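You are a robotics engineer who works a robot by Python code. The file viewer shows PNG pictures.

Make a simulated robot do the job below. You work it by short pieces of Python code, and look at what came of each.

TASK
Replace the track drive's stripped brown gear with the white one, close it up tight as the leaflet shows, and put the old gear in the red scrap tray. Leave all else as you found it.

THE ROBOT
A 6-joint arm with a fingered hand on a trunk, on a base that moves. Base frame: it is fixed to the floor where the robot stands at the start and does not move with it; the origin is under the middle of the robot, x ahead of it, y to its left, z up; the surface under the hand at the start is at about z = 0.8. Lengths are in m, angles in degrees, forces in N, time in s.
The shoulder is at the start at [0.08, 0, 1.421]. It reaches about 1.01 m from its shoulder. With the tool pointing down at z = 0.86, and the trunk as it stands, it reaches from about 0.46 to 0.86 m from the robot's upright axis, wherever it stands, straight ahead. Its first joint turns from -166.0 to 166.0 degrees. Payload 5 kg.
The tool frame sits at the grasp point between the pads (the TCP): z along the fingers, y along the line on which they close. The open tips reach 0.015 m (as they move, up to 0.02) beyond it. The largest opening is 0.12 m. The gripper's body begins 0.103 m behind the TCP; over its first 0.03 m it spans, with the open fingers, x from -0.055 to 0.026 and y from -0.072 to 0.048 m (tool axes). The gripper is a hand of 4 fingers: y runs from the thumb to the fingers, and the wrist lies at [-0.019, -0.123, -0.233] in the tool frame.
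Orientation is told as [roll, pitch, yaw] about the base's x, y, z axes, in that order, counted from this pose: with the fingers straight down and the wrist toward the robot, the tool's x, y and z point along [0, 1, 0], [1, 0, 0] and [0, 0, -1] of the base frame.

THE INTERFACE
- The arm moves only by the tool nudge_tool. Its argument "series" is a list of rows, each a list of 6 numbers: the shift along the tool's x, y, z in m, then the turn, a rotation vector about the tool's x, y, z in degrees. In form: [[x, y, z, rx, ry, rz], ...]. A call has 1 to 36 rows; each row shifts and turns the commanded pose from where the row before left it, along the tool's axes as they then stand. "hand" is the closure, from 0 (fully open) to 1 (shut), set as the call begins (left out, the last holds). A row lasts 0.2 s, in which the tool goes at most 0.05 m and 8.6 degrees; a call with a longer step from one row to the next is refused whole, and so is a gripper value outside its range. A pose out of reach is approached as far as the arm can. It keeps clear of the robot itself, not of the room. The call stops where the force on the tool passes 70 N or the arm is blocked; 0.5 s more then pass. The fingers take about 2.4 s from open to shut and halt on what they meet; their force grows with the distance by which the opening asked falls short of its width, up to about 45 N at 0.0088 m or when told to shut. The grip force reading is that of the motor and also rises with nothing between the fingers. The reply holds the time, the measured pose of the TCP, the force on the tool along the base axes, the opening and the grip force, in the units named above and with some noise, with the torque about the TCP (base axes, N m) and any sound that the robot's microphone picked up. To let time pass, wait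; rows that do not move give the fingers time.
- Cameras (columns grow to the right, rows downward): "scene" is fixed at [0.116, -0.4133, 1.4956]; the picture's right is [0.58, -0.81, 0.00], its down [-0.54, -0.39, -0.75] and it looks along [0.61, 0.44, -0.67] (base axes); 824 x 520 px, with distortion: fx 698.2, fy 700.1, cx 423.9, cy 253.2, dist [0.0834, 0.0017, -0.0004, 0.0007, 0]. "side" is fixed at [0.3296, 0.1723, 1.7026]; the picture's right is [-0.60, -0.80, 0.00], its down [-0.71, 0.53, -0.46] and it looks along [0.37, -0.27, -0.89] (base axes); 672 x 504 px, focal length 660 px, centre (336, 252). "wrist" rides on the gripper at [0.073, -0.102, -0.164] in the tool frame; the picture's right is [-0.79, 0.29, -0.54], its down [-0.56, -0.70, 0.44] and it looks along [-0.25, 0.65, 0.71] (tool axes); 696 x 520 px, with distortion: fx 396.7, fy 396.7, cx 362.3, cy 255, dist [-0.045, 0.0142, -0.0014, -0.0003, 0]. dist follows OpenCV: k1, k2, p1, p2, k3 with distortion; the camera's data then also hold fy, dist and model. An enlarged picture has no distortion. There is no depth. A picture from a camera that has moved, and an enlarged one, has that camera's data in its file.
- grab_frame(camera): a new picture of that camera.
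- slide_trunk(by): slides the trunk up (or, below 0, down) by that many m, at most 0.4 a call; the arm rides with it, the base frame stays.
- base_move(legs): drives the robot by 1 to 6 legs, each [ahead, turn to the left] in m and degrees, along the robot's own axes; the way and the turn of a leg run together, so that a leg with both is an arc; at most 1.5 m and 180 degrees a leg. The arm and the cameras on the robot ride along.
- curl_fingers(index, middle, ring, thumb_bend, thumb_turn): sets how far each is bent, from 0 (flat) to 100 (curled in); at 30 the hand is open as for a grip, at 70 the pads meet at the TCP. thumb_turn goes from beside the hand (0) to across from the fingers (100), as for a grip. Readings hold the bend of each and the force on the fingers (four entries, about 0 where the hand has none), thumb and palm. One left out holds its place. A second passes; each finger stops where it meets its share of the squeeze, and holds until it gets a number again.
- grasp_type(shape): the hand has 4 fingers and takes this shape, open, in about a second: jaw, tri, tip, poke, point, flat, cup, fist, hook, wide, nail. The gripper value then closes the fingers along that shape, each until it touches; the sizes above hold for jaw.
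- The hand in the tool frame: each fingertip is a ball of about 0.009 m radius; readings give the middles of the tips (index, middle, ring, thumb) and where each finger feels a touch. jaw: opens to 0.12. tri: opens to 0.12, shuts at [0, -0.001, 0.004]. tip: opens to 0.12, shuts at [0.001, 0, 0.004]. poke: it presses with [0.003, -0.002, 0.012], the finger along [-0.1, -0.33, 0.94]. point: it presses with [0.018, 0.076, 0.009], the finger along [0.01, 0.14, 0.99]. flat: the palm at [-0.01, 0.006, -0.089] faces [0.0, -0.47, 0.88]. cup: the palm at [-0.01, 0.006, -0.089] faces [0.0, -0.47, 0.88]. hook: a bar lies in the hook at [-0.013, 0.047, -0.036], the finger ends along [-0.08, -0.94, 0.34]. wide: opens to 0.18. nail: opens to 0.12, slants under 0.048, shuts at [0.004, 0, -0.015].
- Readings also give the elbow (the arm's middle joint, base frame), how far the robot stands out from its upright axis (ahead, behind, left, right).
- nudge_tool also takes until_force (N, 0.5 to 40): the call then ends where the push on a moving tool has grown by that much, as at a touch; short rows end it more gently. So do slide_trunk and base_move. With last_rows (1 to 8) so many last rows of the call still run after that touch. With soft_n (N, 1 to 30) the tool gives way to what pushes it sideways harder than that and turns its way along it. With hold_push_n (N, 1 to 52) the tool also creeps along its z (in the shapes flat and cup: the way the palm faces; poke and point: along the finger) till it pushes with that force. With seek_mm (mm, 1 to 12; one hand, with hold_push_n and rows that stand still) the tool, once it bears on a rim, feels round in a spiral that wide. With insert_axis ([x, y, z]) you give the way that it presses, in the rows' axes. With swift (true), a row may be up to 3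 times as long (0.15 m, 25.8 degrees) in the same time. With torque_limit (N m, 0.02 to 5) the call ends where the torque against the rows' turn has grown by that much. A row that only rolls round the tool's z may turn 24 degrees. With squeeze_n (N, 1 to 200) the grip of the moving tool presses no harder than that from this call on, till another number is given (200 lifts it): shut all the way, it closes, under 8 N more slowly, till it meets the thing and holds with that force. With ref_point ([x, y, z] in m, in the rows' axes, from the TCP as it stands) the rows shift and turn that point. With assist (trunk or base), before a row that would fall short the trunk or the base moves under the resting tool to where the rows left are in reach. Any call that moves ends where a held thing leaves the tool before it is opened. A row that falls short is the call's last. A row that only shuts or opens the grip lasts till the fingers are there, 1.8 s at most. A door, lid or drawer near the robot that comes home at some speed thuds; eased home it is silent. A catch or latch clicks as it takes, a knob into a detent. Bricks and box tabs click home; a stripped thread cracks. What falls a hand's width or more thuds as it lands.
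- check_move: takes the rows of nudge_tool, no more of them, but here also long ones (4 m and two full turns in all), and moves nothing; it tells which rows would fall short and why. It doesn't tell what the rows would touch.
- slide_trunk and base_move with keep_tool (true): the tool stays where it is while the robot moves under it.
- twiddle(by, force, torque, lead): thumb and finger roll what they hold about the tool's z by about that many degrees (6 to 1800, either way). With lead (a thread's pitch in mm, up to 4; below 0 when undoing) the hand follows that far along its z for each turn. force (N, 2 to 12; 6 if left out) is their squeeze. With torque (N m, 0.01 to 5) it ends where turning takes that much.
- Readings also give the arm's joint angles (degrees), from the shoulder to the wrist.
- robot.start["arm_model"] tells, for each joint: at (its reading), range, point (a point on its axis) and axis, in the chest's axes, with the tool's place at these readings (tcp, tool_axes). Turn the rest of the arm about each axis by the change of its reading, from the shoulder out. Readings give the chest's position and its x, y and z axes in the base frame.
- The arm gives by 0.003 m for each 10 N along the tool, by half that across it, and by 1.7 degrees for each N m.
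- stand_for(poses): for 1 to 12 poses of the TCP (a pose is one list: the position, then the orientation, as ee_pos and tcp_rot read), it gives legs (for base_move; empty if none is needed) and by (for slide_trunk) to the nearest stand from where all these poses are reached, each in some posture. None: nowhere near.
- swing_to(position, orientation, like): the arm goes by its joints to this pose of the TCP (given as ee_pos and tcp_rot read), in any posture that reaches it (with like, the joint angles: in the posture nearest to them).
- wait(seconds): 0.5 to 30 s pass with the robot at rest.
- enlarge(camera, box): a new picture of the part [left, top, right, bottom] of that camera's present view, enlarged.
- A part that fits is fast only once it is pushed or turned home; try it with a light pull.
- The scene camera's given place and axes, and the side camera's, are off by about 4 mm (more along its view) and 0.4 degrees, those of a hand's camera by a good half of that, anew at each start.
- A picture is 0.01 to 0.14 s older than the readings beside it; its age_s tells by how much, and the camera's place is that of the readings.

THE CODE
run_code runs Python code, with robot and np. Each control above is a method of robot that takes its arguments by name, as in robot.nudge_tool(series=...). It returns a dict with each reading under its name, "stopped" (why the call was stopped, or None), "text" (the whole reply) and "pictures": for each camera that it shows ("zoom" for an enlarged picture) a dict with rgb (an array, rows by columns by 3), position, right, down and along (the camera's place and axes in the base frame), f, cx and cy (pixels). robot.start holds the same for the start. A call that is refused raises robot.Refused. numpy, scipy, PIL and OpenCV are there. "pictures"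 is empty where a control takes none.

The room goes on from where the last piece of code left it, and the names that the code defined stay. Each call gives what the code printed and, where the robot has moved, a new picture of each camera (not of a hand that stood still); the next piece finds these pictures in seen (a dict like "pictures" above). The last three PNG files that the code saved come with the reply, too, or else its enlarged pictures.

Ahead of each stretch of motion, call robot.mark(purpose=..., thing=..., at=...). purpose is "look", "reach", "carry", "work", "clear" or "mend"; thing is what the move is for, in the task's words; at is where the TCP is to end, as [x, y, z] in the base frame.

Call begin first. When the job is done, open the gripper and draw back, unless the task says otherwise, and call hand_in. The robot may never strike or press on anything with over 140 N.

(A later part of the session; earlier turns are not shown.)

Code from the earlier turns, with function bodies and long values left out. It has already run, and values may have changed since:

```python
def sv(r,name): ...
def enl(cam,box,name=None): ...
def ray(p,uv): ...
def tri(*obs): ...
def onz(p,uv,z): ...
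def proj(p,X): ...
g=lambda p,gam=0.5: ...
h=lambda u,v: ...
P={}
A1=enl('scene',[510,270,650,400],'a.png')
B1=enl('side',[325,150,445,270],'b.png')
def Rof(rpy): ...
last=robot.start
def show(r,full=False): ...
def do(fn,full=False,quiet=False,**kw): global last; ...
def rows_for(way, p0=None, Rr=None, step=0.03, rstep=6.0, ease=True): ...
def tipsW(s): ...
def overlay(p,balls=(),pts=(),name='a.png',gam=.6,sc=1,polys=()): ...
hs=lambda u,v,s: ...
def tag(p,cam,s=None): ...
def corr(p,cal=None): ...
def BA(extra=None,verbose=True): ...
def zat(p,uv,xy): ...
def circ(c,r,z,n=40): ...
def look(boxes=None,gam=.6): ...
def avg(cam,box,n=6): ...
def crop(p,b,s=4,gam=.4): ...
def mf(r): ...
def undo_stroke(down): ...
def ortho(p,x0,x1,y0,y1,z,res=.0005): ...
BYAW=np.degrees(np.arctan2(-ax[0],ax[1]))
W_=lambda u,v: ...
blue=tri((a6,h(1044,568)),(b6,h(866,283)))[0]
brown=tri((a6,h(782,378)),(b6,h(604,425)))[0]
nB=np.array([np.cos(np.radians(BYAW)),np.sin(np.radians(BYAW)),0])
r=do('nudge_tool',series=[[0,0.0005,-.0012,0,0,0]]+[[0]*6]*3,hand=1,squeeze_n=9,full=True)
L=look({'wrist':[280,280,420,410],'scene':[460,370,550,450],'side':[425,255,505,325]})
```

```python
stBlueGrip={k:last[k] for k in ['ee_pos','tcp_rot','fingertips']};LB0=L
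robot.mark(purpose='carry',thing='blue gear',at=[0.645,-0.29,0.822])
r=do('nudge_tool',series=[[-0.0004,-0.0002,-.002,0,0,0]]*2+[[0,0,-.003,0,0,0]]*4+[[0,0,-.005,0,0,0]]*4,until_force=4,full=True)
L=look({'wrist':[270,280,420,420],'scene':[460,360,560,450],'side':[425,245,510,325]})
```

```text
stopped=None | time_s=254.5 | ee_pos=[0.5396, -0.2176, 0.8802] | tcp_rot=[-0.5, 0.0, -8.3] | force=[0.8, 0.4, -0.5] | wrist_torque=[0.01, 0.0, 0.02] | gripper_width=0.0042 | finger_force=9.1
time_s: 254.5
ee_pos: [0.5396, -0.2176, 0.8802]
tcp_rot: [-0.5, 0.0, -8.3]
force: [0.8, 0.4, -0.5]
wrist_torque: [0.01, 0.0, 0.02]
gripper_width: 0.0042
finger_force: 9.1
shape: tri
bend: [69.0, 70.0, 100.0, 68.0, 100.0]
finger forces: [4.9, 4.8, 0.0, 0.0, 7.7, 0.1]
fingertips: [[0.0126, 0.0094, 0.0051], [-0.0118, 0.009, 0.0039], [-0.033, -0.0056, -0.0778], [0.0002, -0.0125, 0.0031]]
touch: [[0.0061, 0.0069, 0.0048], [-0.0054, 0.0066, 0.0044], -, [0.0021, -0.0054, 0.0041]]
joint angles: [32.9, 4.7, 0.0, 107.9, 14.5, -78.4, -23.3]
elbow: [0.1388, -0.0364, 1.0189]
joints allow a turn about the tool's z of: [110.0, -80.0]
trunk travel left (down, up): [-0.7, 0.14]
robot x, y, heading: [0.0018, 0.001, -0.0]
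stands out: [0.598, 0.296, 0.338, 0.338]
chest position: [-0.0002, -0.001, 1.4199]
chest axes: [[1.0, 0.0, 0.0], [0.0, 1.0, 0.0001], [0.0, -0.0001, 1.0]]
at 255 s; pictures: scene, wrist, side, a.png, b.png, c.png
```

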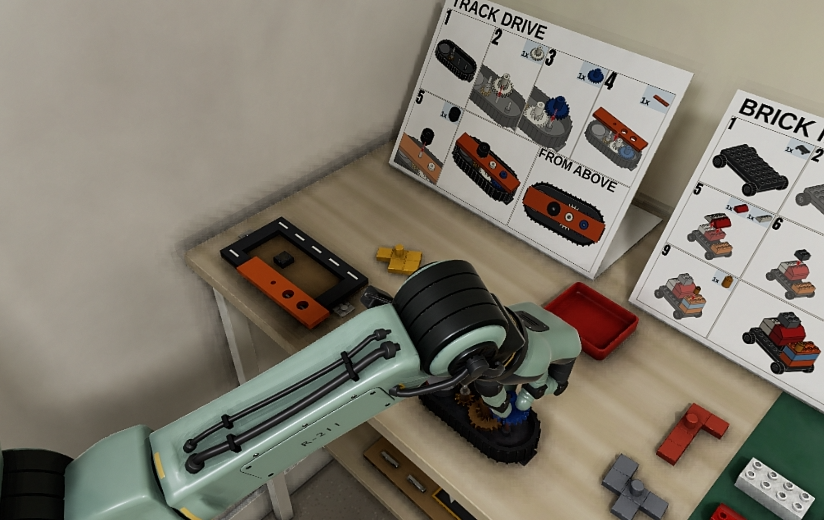

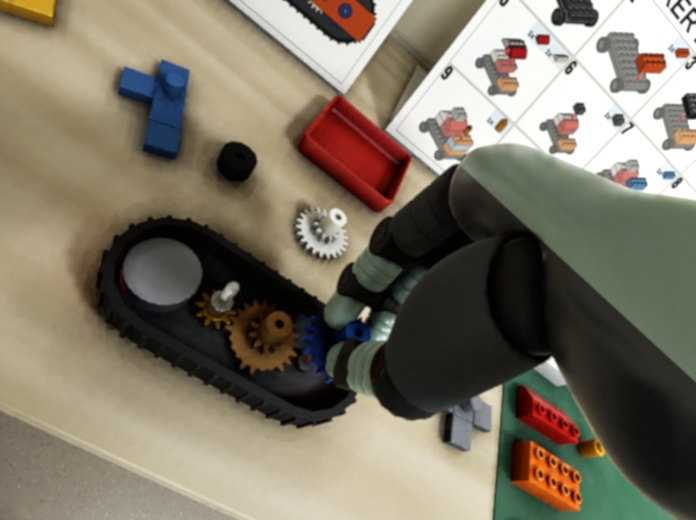

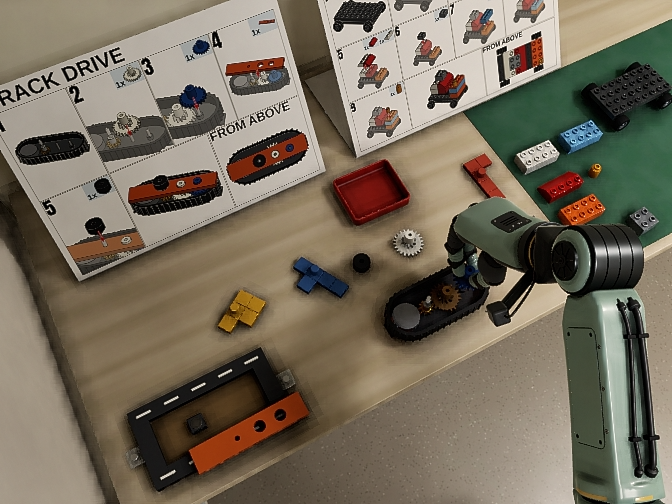

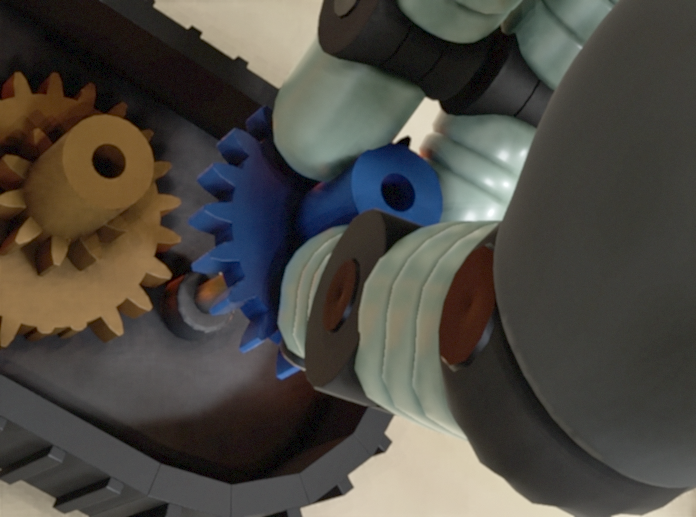

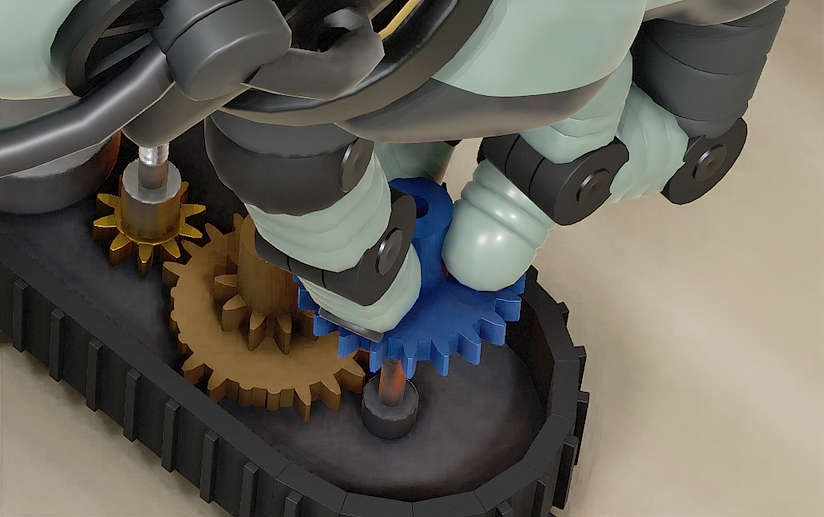

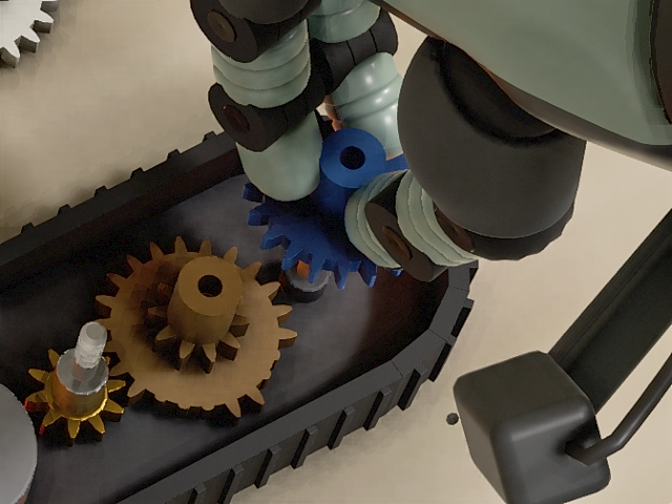

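```python
rows=rows_for([([0.555,-0.229,0.882],[0,0,BYAW],.02),([0.62,-0.275,0.870],[0,0,BYAW],.03),([0.641,-0.288,0.85],[0,0,BYAW],.018),([0.645,-0.29,0.828],[0,0,BYAW],.012)])
r=do('nudge_tool',series=rows)
r=do('nudge_tool',series=[[0,0,.002,0,0,0]]*7,until_force=1.5,full=True)
L=look({'wrist':[270,280,420,420],'scene':[560,380,660,470],'side':[425,190,510,260]})
```

```text
stopped=None | time_s=256.5 | ee_pos=[0.6457, -0.2884, 0.8261] | tcp_rot=[0.1, 0.1, -8.1] | force=[1.3, 0.6, -1.3] | wrist_torque=[0.01, 0.02, -0.01] | gripper_width=0.0042 | finger_force=8.6
stopped=stopped in row 4: the force on the tool changed by as much as was asked; the commanded pose now lies on the row's line, as far along as the tool got | time_s=257.9 | ee_pos=[0.6458, -0.2889, 0.8214] | tcp_rot=[0.1, 0.0, -8.2] | force=[0.2, 0.9, 1.4] | wrist_torque=[-0.02, -0.01, -0.01] | gripper_width=0.0042 | finger_force=9.0
time_s: 257.9
ee_pos: [0.6458, -0.2889, 0.8214]
tcp_rot: [0.1, 0.0, -8.2]
force: [0.2, 0.9, 1.4]
wrist_torque: [-0.02, -0.01, -0.01]
gripper_width: 0.0042
finger_force: 9.0
shape: tri
bend: [69.0, 70.0, 100.0, 68.0, 100.0]
finger forces: [6.1, 4.7, 0.0, 0.0, 7.5, 0.0]
fingertips: [[0.0126, 0.0094, 0.0051], [-0.0106, 0.0081, 0.0036], [-0.033, -0.0056, -0.0778], [0.0002, -0.0125, 0.0031]]
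touch: [[0.006, 0.0078, 0.0071], [-0.0047, 0.0062, 0.0041], -, [0.0023, -0.0061, 0.0045]]
joint angles: [33.4, 21.8, 0.0, 74.3, 16.9, -63.0, -28.5]
elbow: [0.2358, -0.105, 1.0567]
joints allow a turn about the tool's z of: [120.0, -60.0]
trunk travel left (down, up): [-0.7, 0.14]
robot x, y, heading: [0.0018, 0.001, -0.0]
stands out: [0.703, 0.296, 0.338, 0.353]
chest position: [-0.0005, -0.0009, 1.4199]
chest axes: [[1.0, 0.0, 0.0001], [0.0, 1.0, 0.0], [-0.0001, 0.0, 1.0]]
stopped in row 4: the force on the tool changed by as much as was asked; the commanded pose now lies on the row's line, as far along as the tool got
at 258 s; pictures: scene, wrist, side, a.png, b.png, c.png
```

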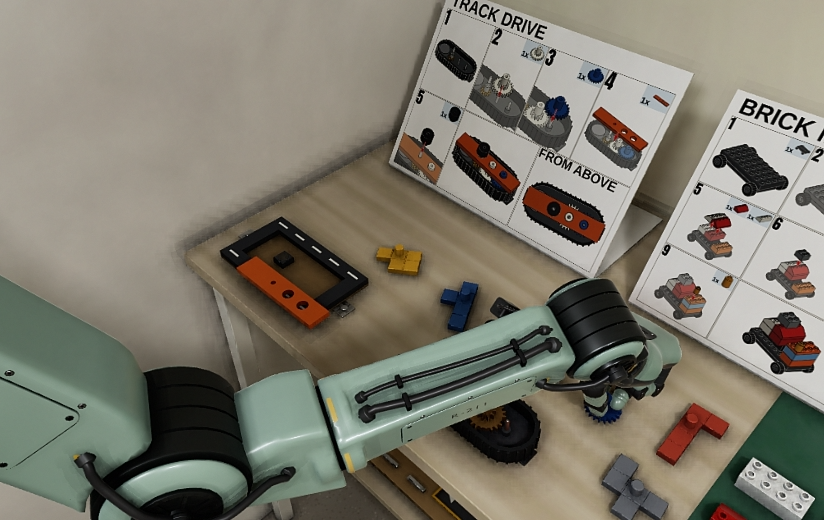

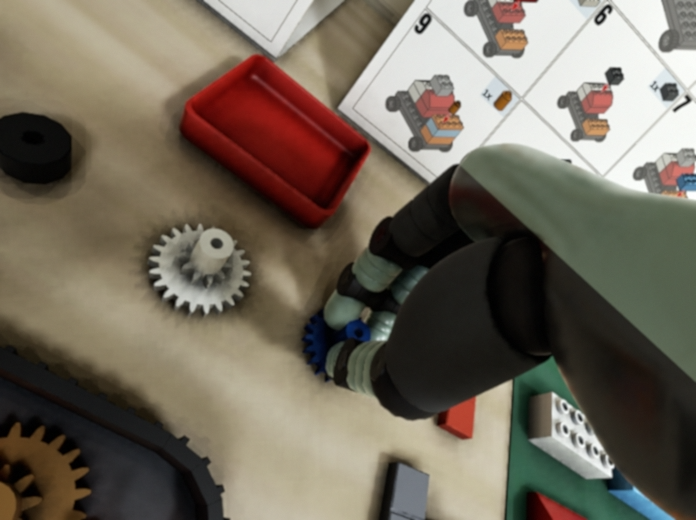

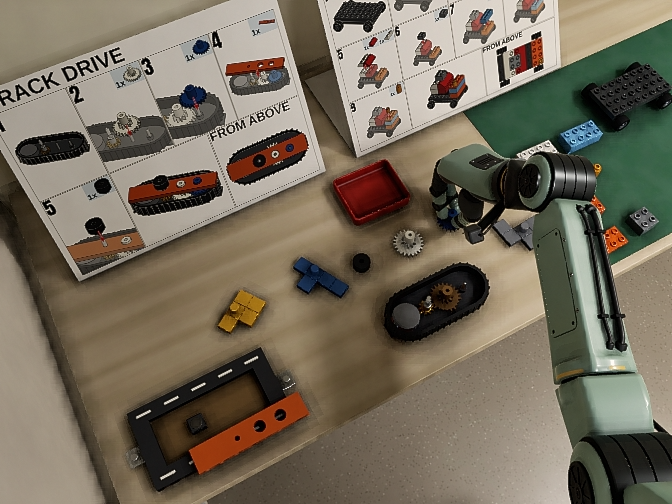

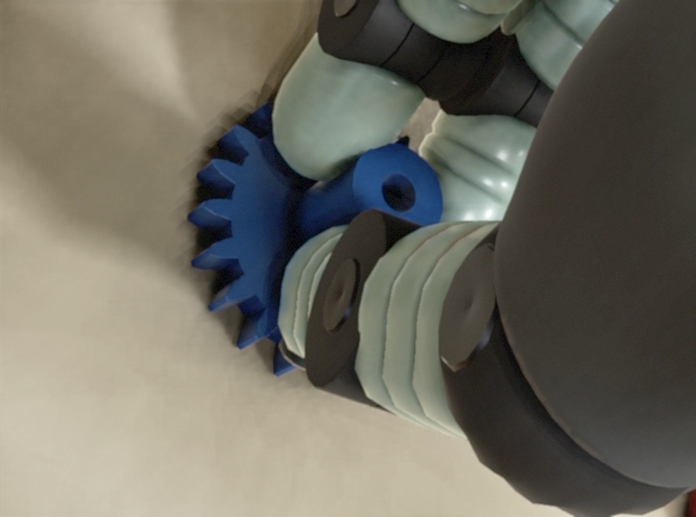

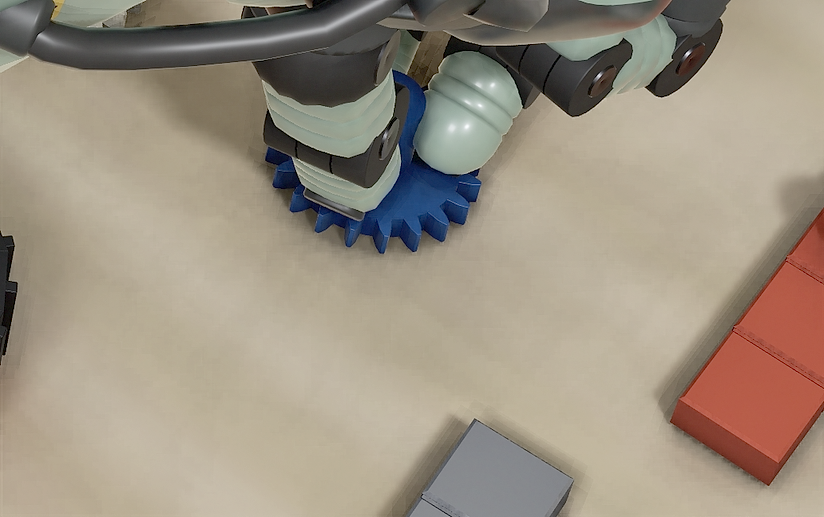

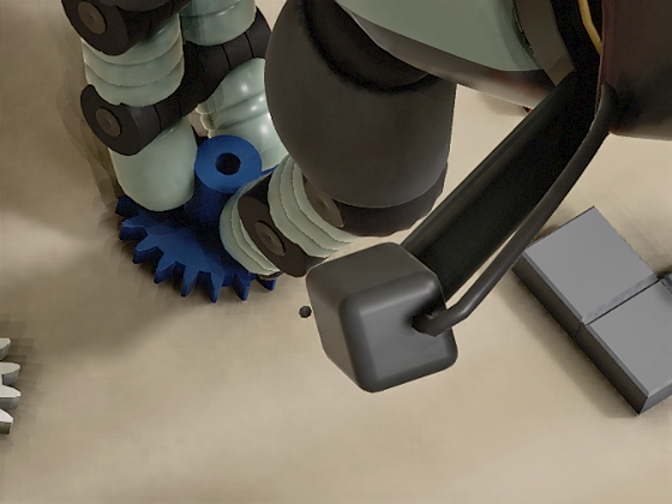

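```python
stBluePark={k:last[k] for k in ['ee_pos','tcp_rot','fingertips']}
A7=avg('scene',[480,405,540,455],4);B7=avg('side',[415,265,490,325],4)
overlay(corr(A7),pts=[[blue[0],blue[1],z] for z in (.815,.8225,.83,.84)],name='b.png',gam=.55,sc=1)
overlay(corr(B7),pts=[[blue[0],blue[1],z] for z in (.815,.8225,.83,.84)],name='c.png',gam=.55,sc=2)
robot.mark(purpose='clear',thing='blue gear',at=[0.64,-0.285,0.86])
r=do('nudge_tool',series=[[0,0,-.0005,0,0,0],[0]*6],hand=0.83)
tb=brown-0.0012*nB
robot.mark(purpose='reach',thing='brown gear',at=[float(tb[0]),float(tb[1]),0.8435])
rows=rows_for([([0.6458,-0.2889,0.848],[0,0,BYAW],.013),([0.63,-0.273,0.872],[0,0,BYAW],.03),([0.56,-0.203,0.882],[0,0,BYAW],.034),([tb[0],tb[1],0.872],[0,0,BYAW],.013),([tb[0],tb[1],0.864],[0,0,BYAW],.005)])
r=do('nudge_tool',series=rows,full=True)
Wv=avg('wrist',[270,280,420,420],2)
overlay(corr(Wv),pts=[brown,P['stud']],name='a.png',gam=.6)
```

```text
stopped=None | time_s=259.0 | ee_pos=[0.646, -0.2884, 0.8226] | tcp_rot=[0.0, 0.0, -8.2] | force=[0.0, -0.2, -0.6] | wrist_torque=[0.0, 0.0, -0.01] | gripper_width=0.0205 | finger_force=0.1
stopped=None | time_s=261.7 | ee_pos=[0.5435, -0.1884, 0.8628] | tcp_rot=[0.0, 0.0, -8.2] | force=[-0.3, -0.6, -0.6] | wrist_torque=[0.02, -0.01, 0.03] | gripper_width=0.02 | finger_force=0.1
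time_s: 261.7
ee_pos: [0.5435, -0.1884, 0.8628]
tcp_rot: [0.0, 0.0, -8.2]
force: [-0.3, -0.6, -0.6]
wrist_torque: [0.02, -0.01, 0.03]
gripper_width: 0.02
finger_force: 0.1
shape: tri
bend: [63.0, 63.0, 95.0, 63.0, 100.0]
finger forces: [0.0, 0.0, 0.0, 0.0, 0.0, 0.1]
fingertips: [[0.0115, 0.0185, 0.0048], [-0.0112, 0.0193, 0.0046], [-0.0325, -0.0076, -0.0643], [0.0006, -0.0212, 0.0037]]
joint angles: [29.2, 2.5, 0.0, 107.7, 13.0, -75.6, -20.4]
elbow: [0.1276, -0.0299, 1.0161]
joints allow a turn about the tool's z of: [110.0, -90.0]
trunk travel left (down, up): [-0.7, 0.14]
robot x, y, heading: [0.0018, 0.001, -0.0]
stands out: [0.609, 0.296, 0.338, 0.338]
chest position: [-0.0004, -0.0009, 1.4199]
chest axes: [[1.0, 0.0, 0.0001], [0.0, 1.0, 0.0], [-0.0001, 0.0, 1.0]]
at 262 s; pictures: scene, wrist, side, b.png, c.png, a.png
```

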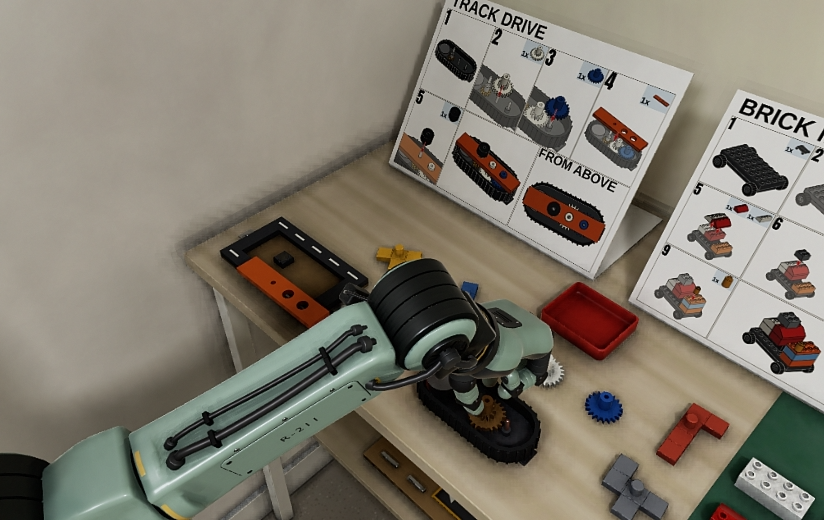

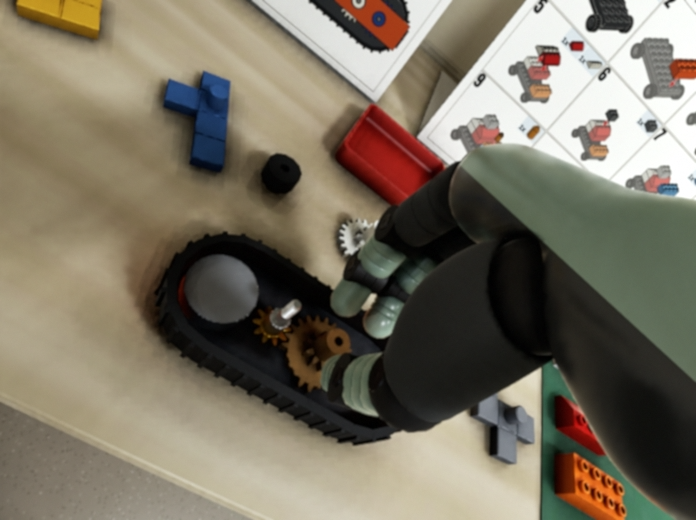

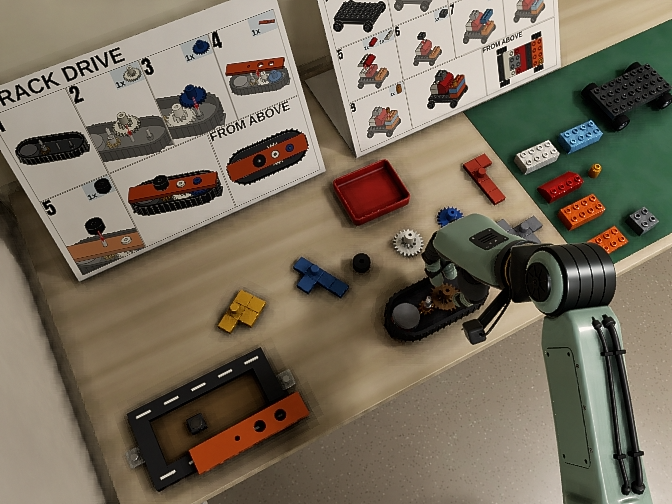

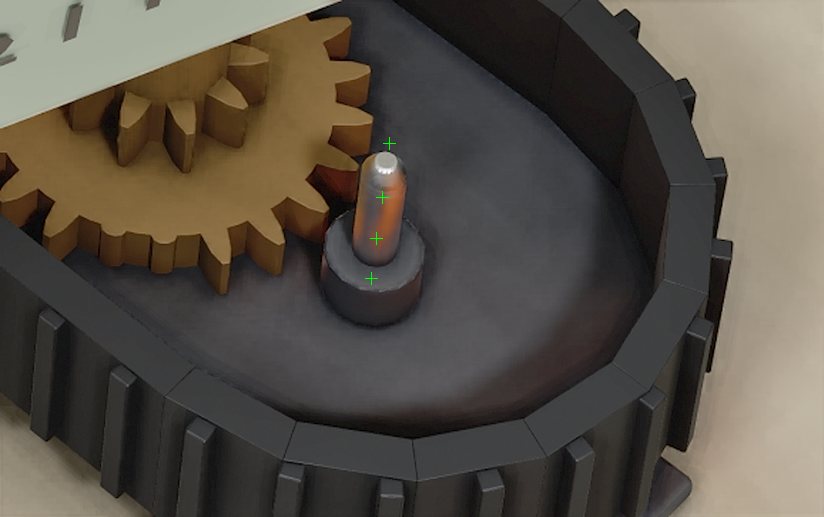

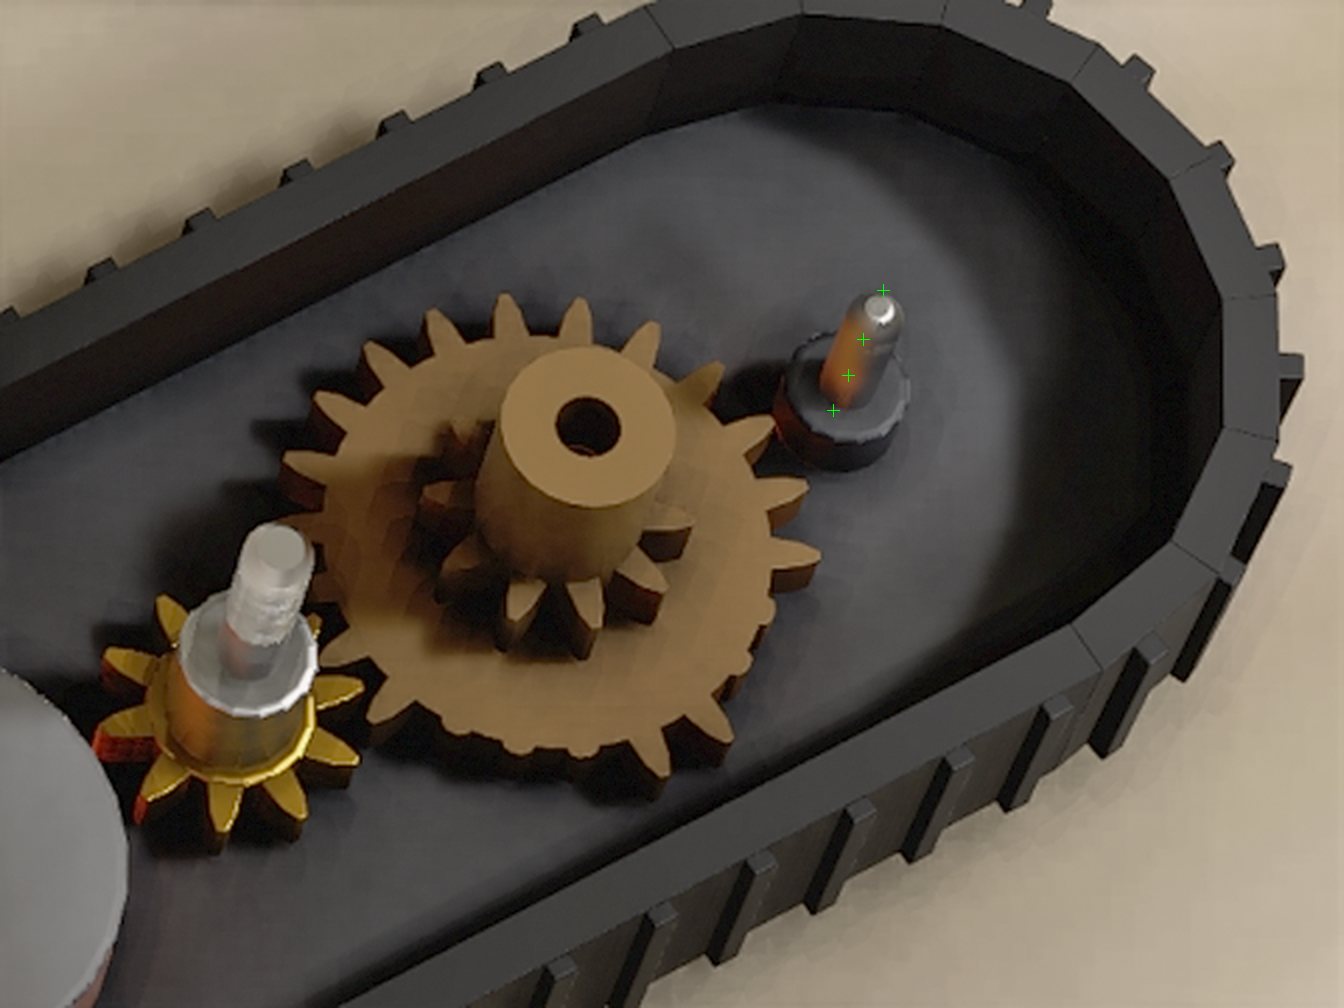

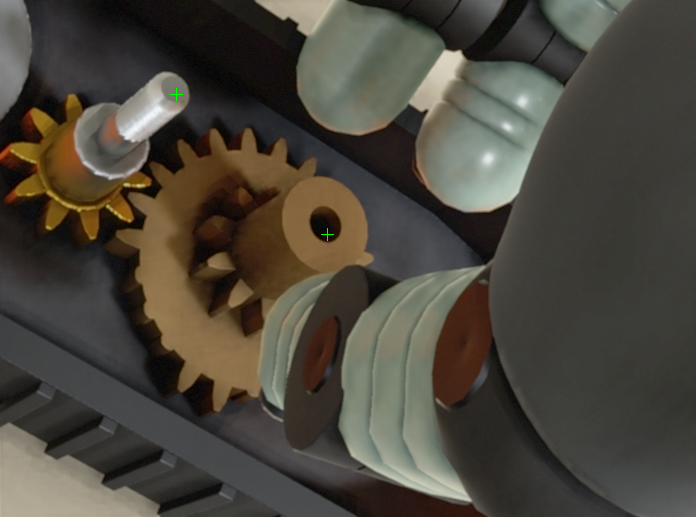

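```python
P['pinB']=tri((corr(A7),(386,161)),(corr(B7),h(879,308)))[0];print(P['pinB'])
Xb=onz(corr(Wv),(325,224),brown[2]);Rc=Rof(last['tcp_rot']);e=Rc.T@(Xb-np.array(last['ee_pos']));print(Xb,e)
dx,dy=(e[0]-0.0003)*.7,(e[1]-0.0015)*.7;dz=last['ee_pos'][2]-0.8428
rows=[[dx/2,dy/2,dz*.25,0,0,0]]*2+[[0,0,dz*.5/3,0,0,0]]*3
r=do('nudge_tool',series=[[float(x) for x in w_] for w_ in rows],until_force=3)
r=do('nudge_tool',series=[[0]*6]*5,hand=1,squeeze_n=9,full=True)
stBrownGrip={k:last[k] for k in ['ee_pos','tcp_rot','fingertips']}
L=look({'wrist':[270,280,420,420],'scene':[440,360,540,450],'side':[410,255,495,330]});LBr=L
```

```text
[ 0.5415 -0.2168  0.837 ]
[ 0.5468 -0.1857  0.8443] [0.0031 0.0029 0.0185]
stopped=None | time_s=263.0 | ee_pos=[0.5449, -0.1868, 0.8445] | tcp_rot=[0.1, 0.1, -8.2] | force=[0.3, 0.1, 0.8] | wrist_torque=[-0.03, 0.0, -0.03] | gripper_width=0.02 | finger_force=0.1
stopped=None | time_s=265.1 | ee_pos=[0.5447, -0.187, 0.8448] | tcp_rot=[0.0, 0.1, -8.2] | force=[-1.0, -1.0, 0.1] | wrist_torque=[-0.02, -0.01, 0.0] | gripper_width=0.0049 | finger_force=6.1
time_s: 265.1
ee_pos: [0.5447, -0.187, 0.8448]
tcp_rot: [0.0, 0.1, -8.2]
force: [-1.0, -1.0, 0.1]
mean force: [-0.29, -0.36, -0.1]
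wrist_torque: [-0.02, -0.01, 0.0]
gripper_width: 0.0049
finger_force: 6.1
shape: tri
bend: [69.0, 69.0, 100.0, 68.0, 100.0]
finger forces: [3.2, 6.5, 0.0, 0.1, 7.2, 0.0]
fingertips: [[0.0107, 0.011, 0.0042], [-0.011, 0.0112, 0.0051], [-0.0333, -0.0069, -0.0756], [-0.0006, -0.013, 0.0042]]
touch: [[0.005, 0.007, 0.0044], [-0.0049, 0.0073, 0.0046], -, [-0.0003, -0.006, 0.0042]]
joint angles: [28.9, 2.1, 0.0, 104.8, 12.9, -72.3, -20.8]
elbow: [0.1261, -0.0247, 1.0145]
joints allow a turn about the tool's z of: [120.0, -100.0]
trunk travel left (down, up): [-0.7, 0.14]
robot x, y, heading: [0.0018, 0.001, -0.0]
stands out: [0.604, 0.296, 0.338, 0.338]
chest position: [-0.0003, -0.0011, 1.4199]
chest axes: [[1.0, 0.0, 0.0], [0.0, 1.0, 0.0002], [0.0, -0.0002, 1.0]]
at 265 s; pictures: scene, wrist, side, a.png, b.png, c.png
```

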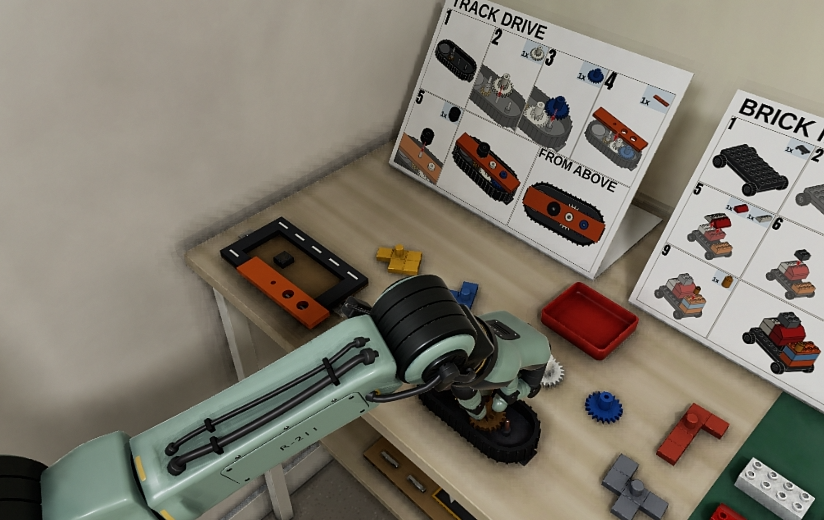

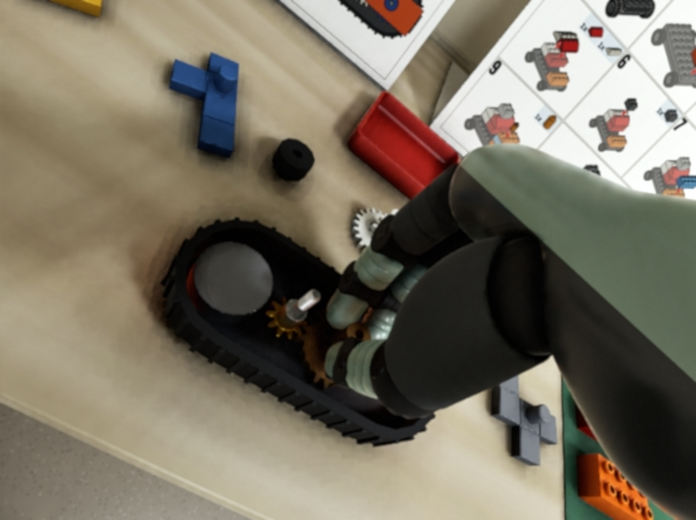

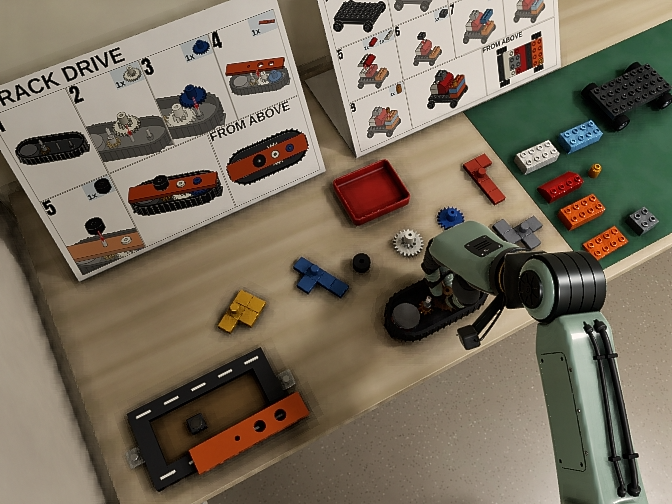

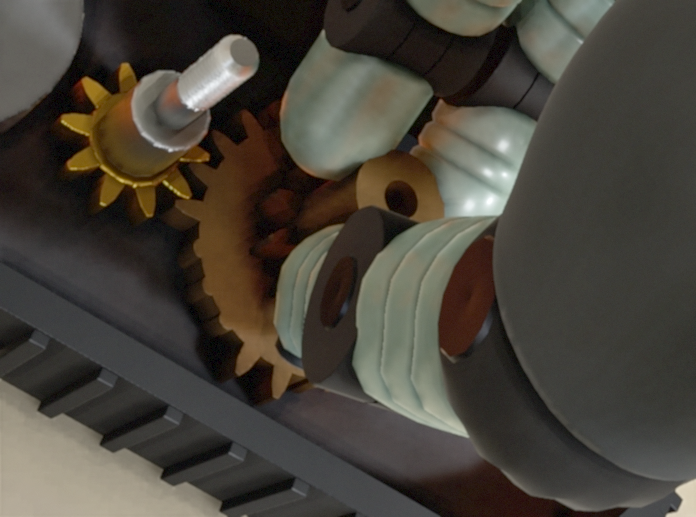

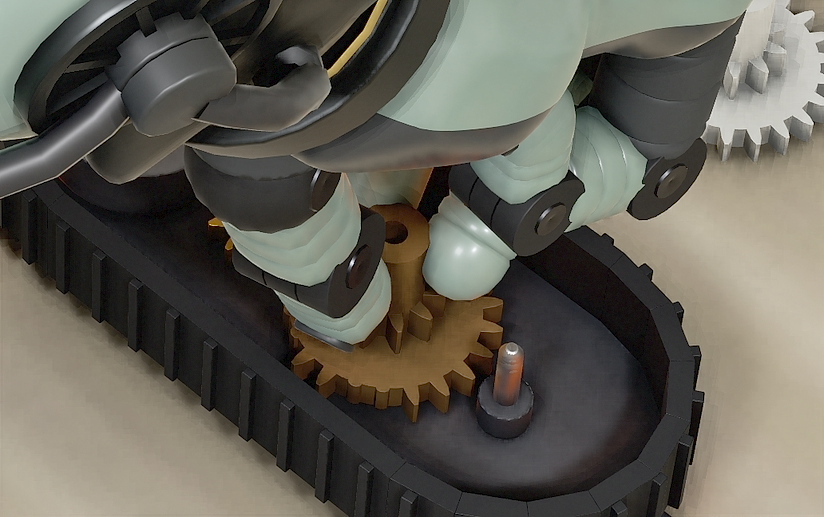

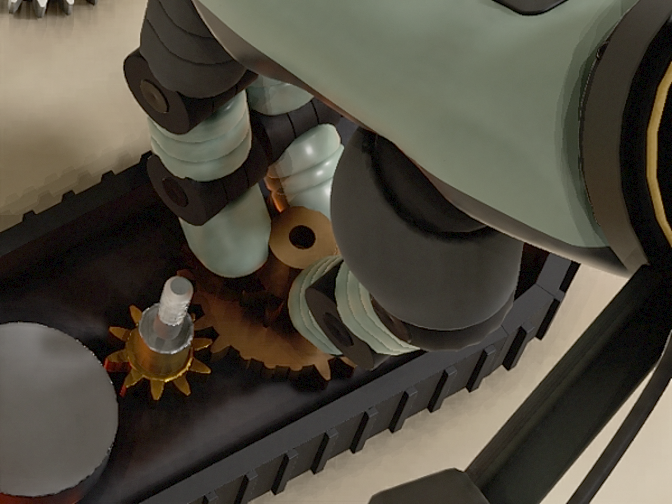

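```python
a1,b1=corr(A1),corr(B1)
TC=np.mean([tri((a1,h(*a)),(b1,h(*b_)))[0] for a,b_ in (((815,99),(248,252)),((1283,385),(675,82)),((995,637),(878,390)),((533,320),(430,582)))],0);print(TC)
robot.mark(purpose='carry',thing='brown gear',at=[float(TC[0]-.002),float(TC[1]),0.833])
r=do('nudge_tool',series=[[0,0,-.002,0,0,0]]*2+[[0,0,-.003,0,0,0]]*3+[[0,0,-.005,0,0,0]]*5,until_force=4,full=True)
if r['stopped'] is None and r['finger_force']>4:
    rows=rows_for([([0.548,-0.187,0.895],[0,0,BYAW],.014),([0.57,-0.19,0.902],[0,0,BYAW],.025),([0.71,-0.209,0.897],[0,0,BYAW],.04),([0.748,TC[1],0.878],[0,0,BYAW],.022),([TC[0]-.002,TC[1],0.858],[0,0,BYAW],.012),([TC[0]-.002,TC[1],0.842],[0,0,BYAW],.009)])
    ck=robot.check_move(series=rows)['text'];print(ck)
    if ck.startswith('every'): r=do('nudge_tool',series=rows,full=True)
L=look({'wrist':[250,260,450,440],'scene':[520,270,660,380],'side':[325,140,425,230]})
```

```text
[ 0.757  -0.2148  0.822 ]
stopped=None | time_s=267.5 | ee_pos=[0.545, -0.1855, 0.8814] | tcp_rot=[0.0, 0.0, -8.2] | force=[0.0, 0.4, 0.1] | wrist_torque=[-0.02, 0.01, 0.02] | gripper_width=0.0047 | finger_force=6.7
time_s: 267.5
ee_pos: [0.545, -0.1855, 0.8814]
tcp_rot: [0.0, 0.0, -8.2]
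force: [0.0, 0.4, 0.1]
wrist_torque: [-0.02, 0.01, 0.02]
gripper_width: 0.0047
finger_force: 6.7
shape: tri
bend: [69.0, 68.0, 100.0, 68.0, 100.0]
finger forces: [2.8, 5.2, 0.1, 0.0, 6.0, 0.0]
fingertips: [[0.0107, 0.011, 0.0042], [-0.0116, 0.0109, 0.0052], [-0.0327, -0.0048, -0.0782], [-0.0006, -0.013, 0.0042]]
touch: [[0.0053, 0.0068, 0.0036], [-0.0055, 0.0074, 0.0051], -, [0.0, -0.0053, 0.0033]]
joint angles: [28.8, 3.3, 0.0, 110.0, 12.5, -78.5, -19.2]
elbow: [0.1315, -0.0271, 1.0177]
joints allow a turn about the tool's z of: [100.0, -80.0]
trunk travel left (down, up): [-0.7, 0.14]
robot x, y, heading: [0.0018, 0.001, -0.0]
stands out: [0.604, 0.296, 0.338, 0.338]
chest position: [-0.0002, -0.001, 1.4199]
chest axes: [[1.0, 0.0, -0.0001], [0.0, 1.0, 0.0], [0.0001, 0.0, 1.0]]
every row is in reach
fingertips at the last pose, as now bent (base frame): [[0.768, -0.205, 0.838], [0.765, -0.227, 0.837], [0.746, -0.246, 0.92], [0.742, -0.212, 0.838]]
stopped=None | time_s=270.6 | ee_pos=[0.7549, -0.2135, 0.844] | tcp_rot=[0.0, 0.0, -8.2] | force=[0.2, -0.9, 0.1] | wrist_torque=[-0.01, 0.01, -0.01] | gripper_width=0.0029 | finger_force=5.7
time_s: 270.6
ee_pos: [0.7549, -0.2135, 0.844]
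tcp_rot: [0.0, 0.0, -8.2]
force: [0.2, -0.9, 0.1]
wrist_torque: [-0.01, 0.01, -0.01]
gripper_width: 0.0029
finger_force: 5.7
shape: tri
bend: [69.0, 68.0, 100.0, 69.0, 100.0]
finger forces: [4.0, 6.4, 0.0, 0.1, 6.5, 0.0]
fingertips: [[0.0117, 0.0111, 0.0041], [-0.0107, 0.0095, 0.006], [-0.0327, -0.0048, -0.0782], [0.0005, -0.0137, 0.0032]]
touch: [[0.0054, 0.0064, 0.005], [-0.0063, 0.007, 0.0051], -, [0.0011, -0.0053, 0.0039]]
joint angles: [21.4, 32.3, 0.0, 60.7, 9.5, -57.3, -15.7]
elbow: [0.3141, -0.0904, 1.0979]
joints allow a turn about the tool's z of: [80.0, -40.0]
trunk travel left (down, up): [-0.7, 0.14]
robot x, y, heading: [0.0018, 0.001, -0.0]
stands out: [0.813, 0.296, 0.338, 0.338]
chest position: [-0.0002, -0.001, 1.4199]
chest axes: [[1.0, 0.0, 0.0], [0.0, 1.0, 0.0], [0.0, 0.0, 1.0]]
at 271 s; pictures: scene, wrist, side, a.png, b.png, c.png
```

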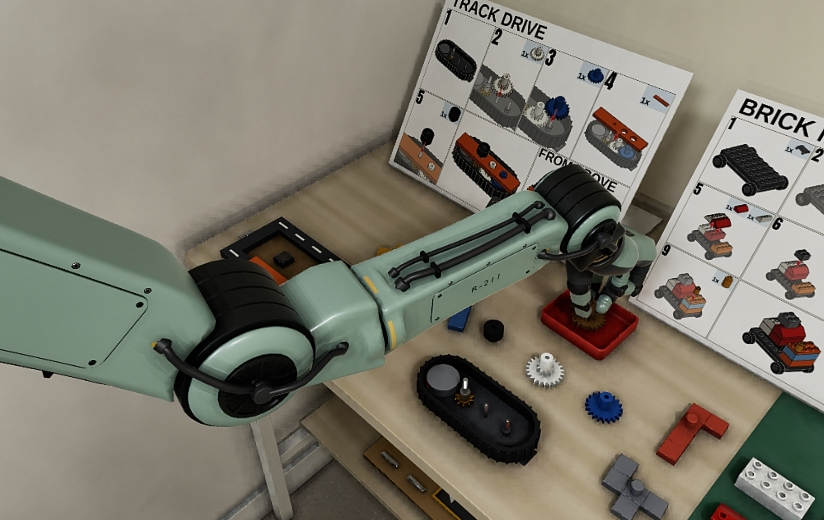

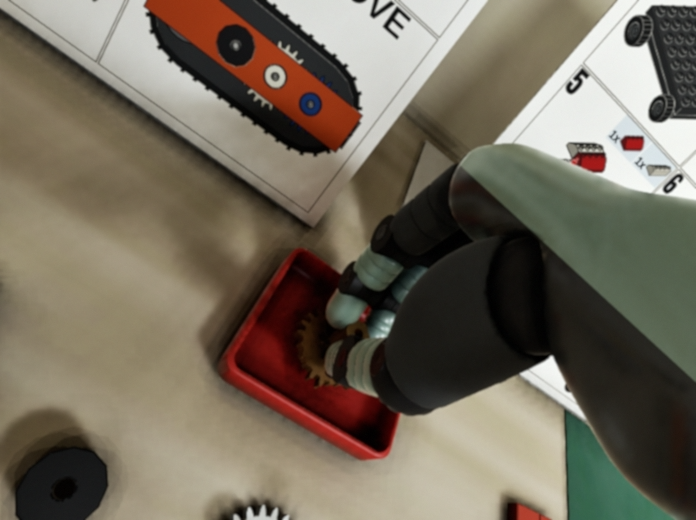

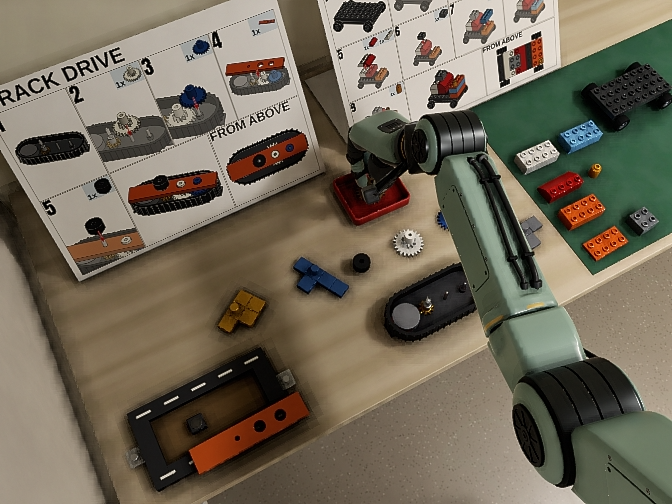

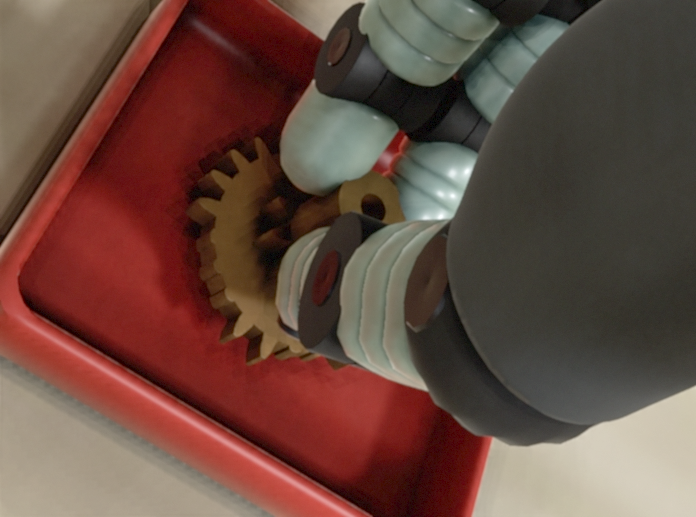

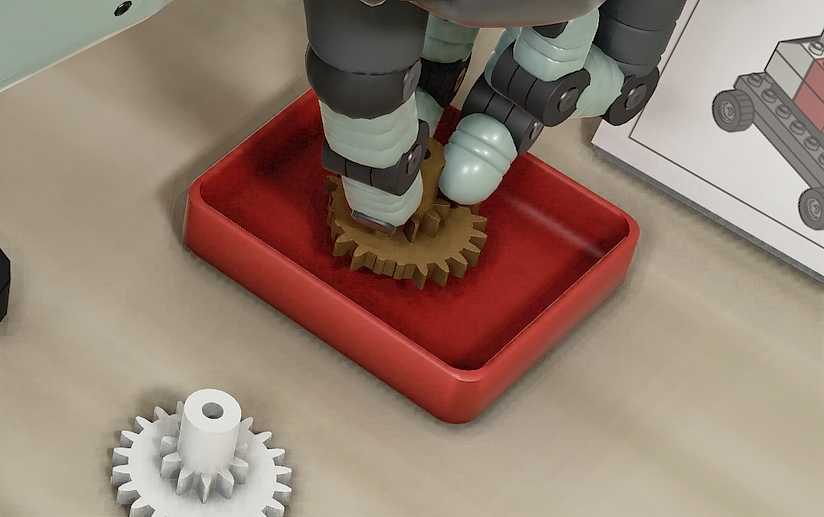

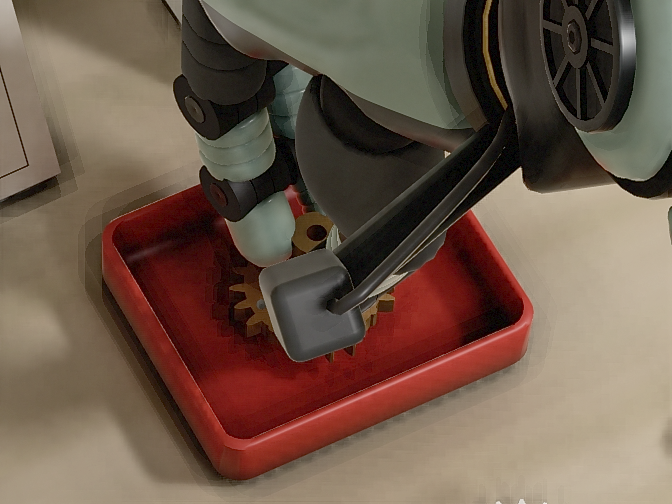

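```python
r=do('nudge_tool',series=[[0,0,.003,0,0,0]]*2+[[0,0,.002,0,0,0]]*6,until_force=1.5)
robot.mark(purpose='clear',thing='brown gear',at=[0.75,-0.214,0.875])
r=do('nudge_tool',series=[[0,0,-.0005,0,0,0],[0]*6],hand=0.83)
A8=avg('scene',[445,372,525,442],6);B8=avg('side',[412,272,478,322],6)
A9=avg('scene',[518,345,574,395],4);B9=avg('side',[385,222,432,262],4)
overlay(corr(A8),pts=[P['pinB'],P['stud']],name='b.png',gam=.55,sc=2)
overlay(corr(B8),pts=[P['pinB'],P['stud']],name='c.png',gam=.55,sc=2)
```

```text
stopped=stopped in row 5: the force on the tool changed by as much as was asked; the commanded pose now lies on the row's line, as far along as the tool got | time_s=272.2 | ee_pos=[0.7561, -0.2141, 0.834] | tcp_rot=[0.0, 0.0, -8.2] | force=[0.0, -0.7, 0.2] | wrist_torque=[0.0, -0.03, -0.02] | gripper_width=0.0021 | finger_force=7.5
stopped=None | time_s=273.7 | ee_pos=[0.7562, -0.2141, 0.8339] | tcp_rot=[0.0, 0.0, -8.2] | force=[0.5, 0.1, 0.6] | wrist_torque=[-0.01, 0.02, 0.02] | gripper_width=0.021 | finger_force=0.1
at 274 s; pictures: scene, wrist, side, b.png, c.png
```

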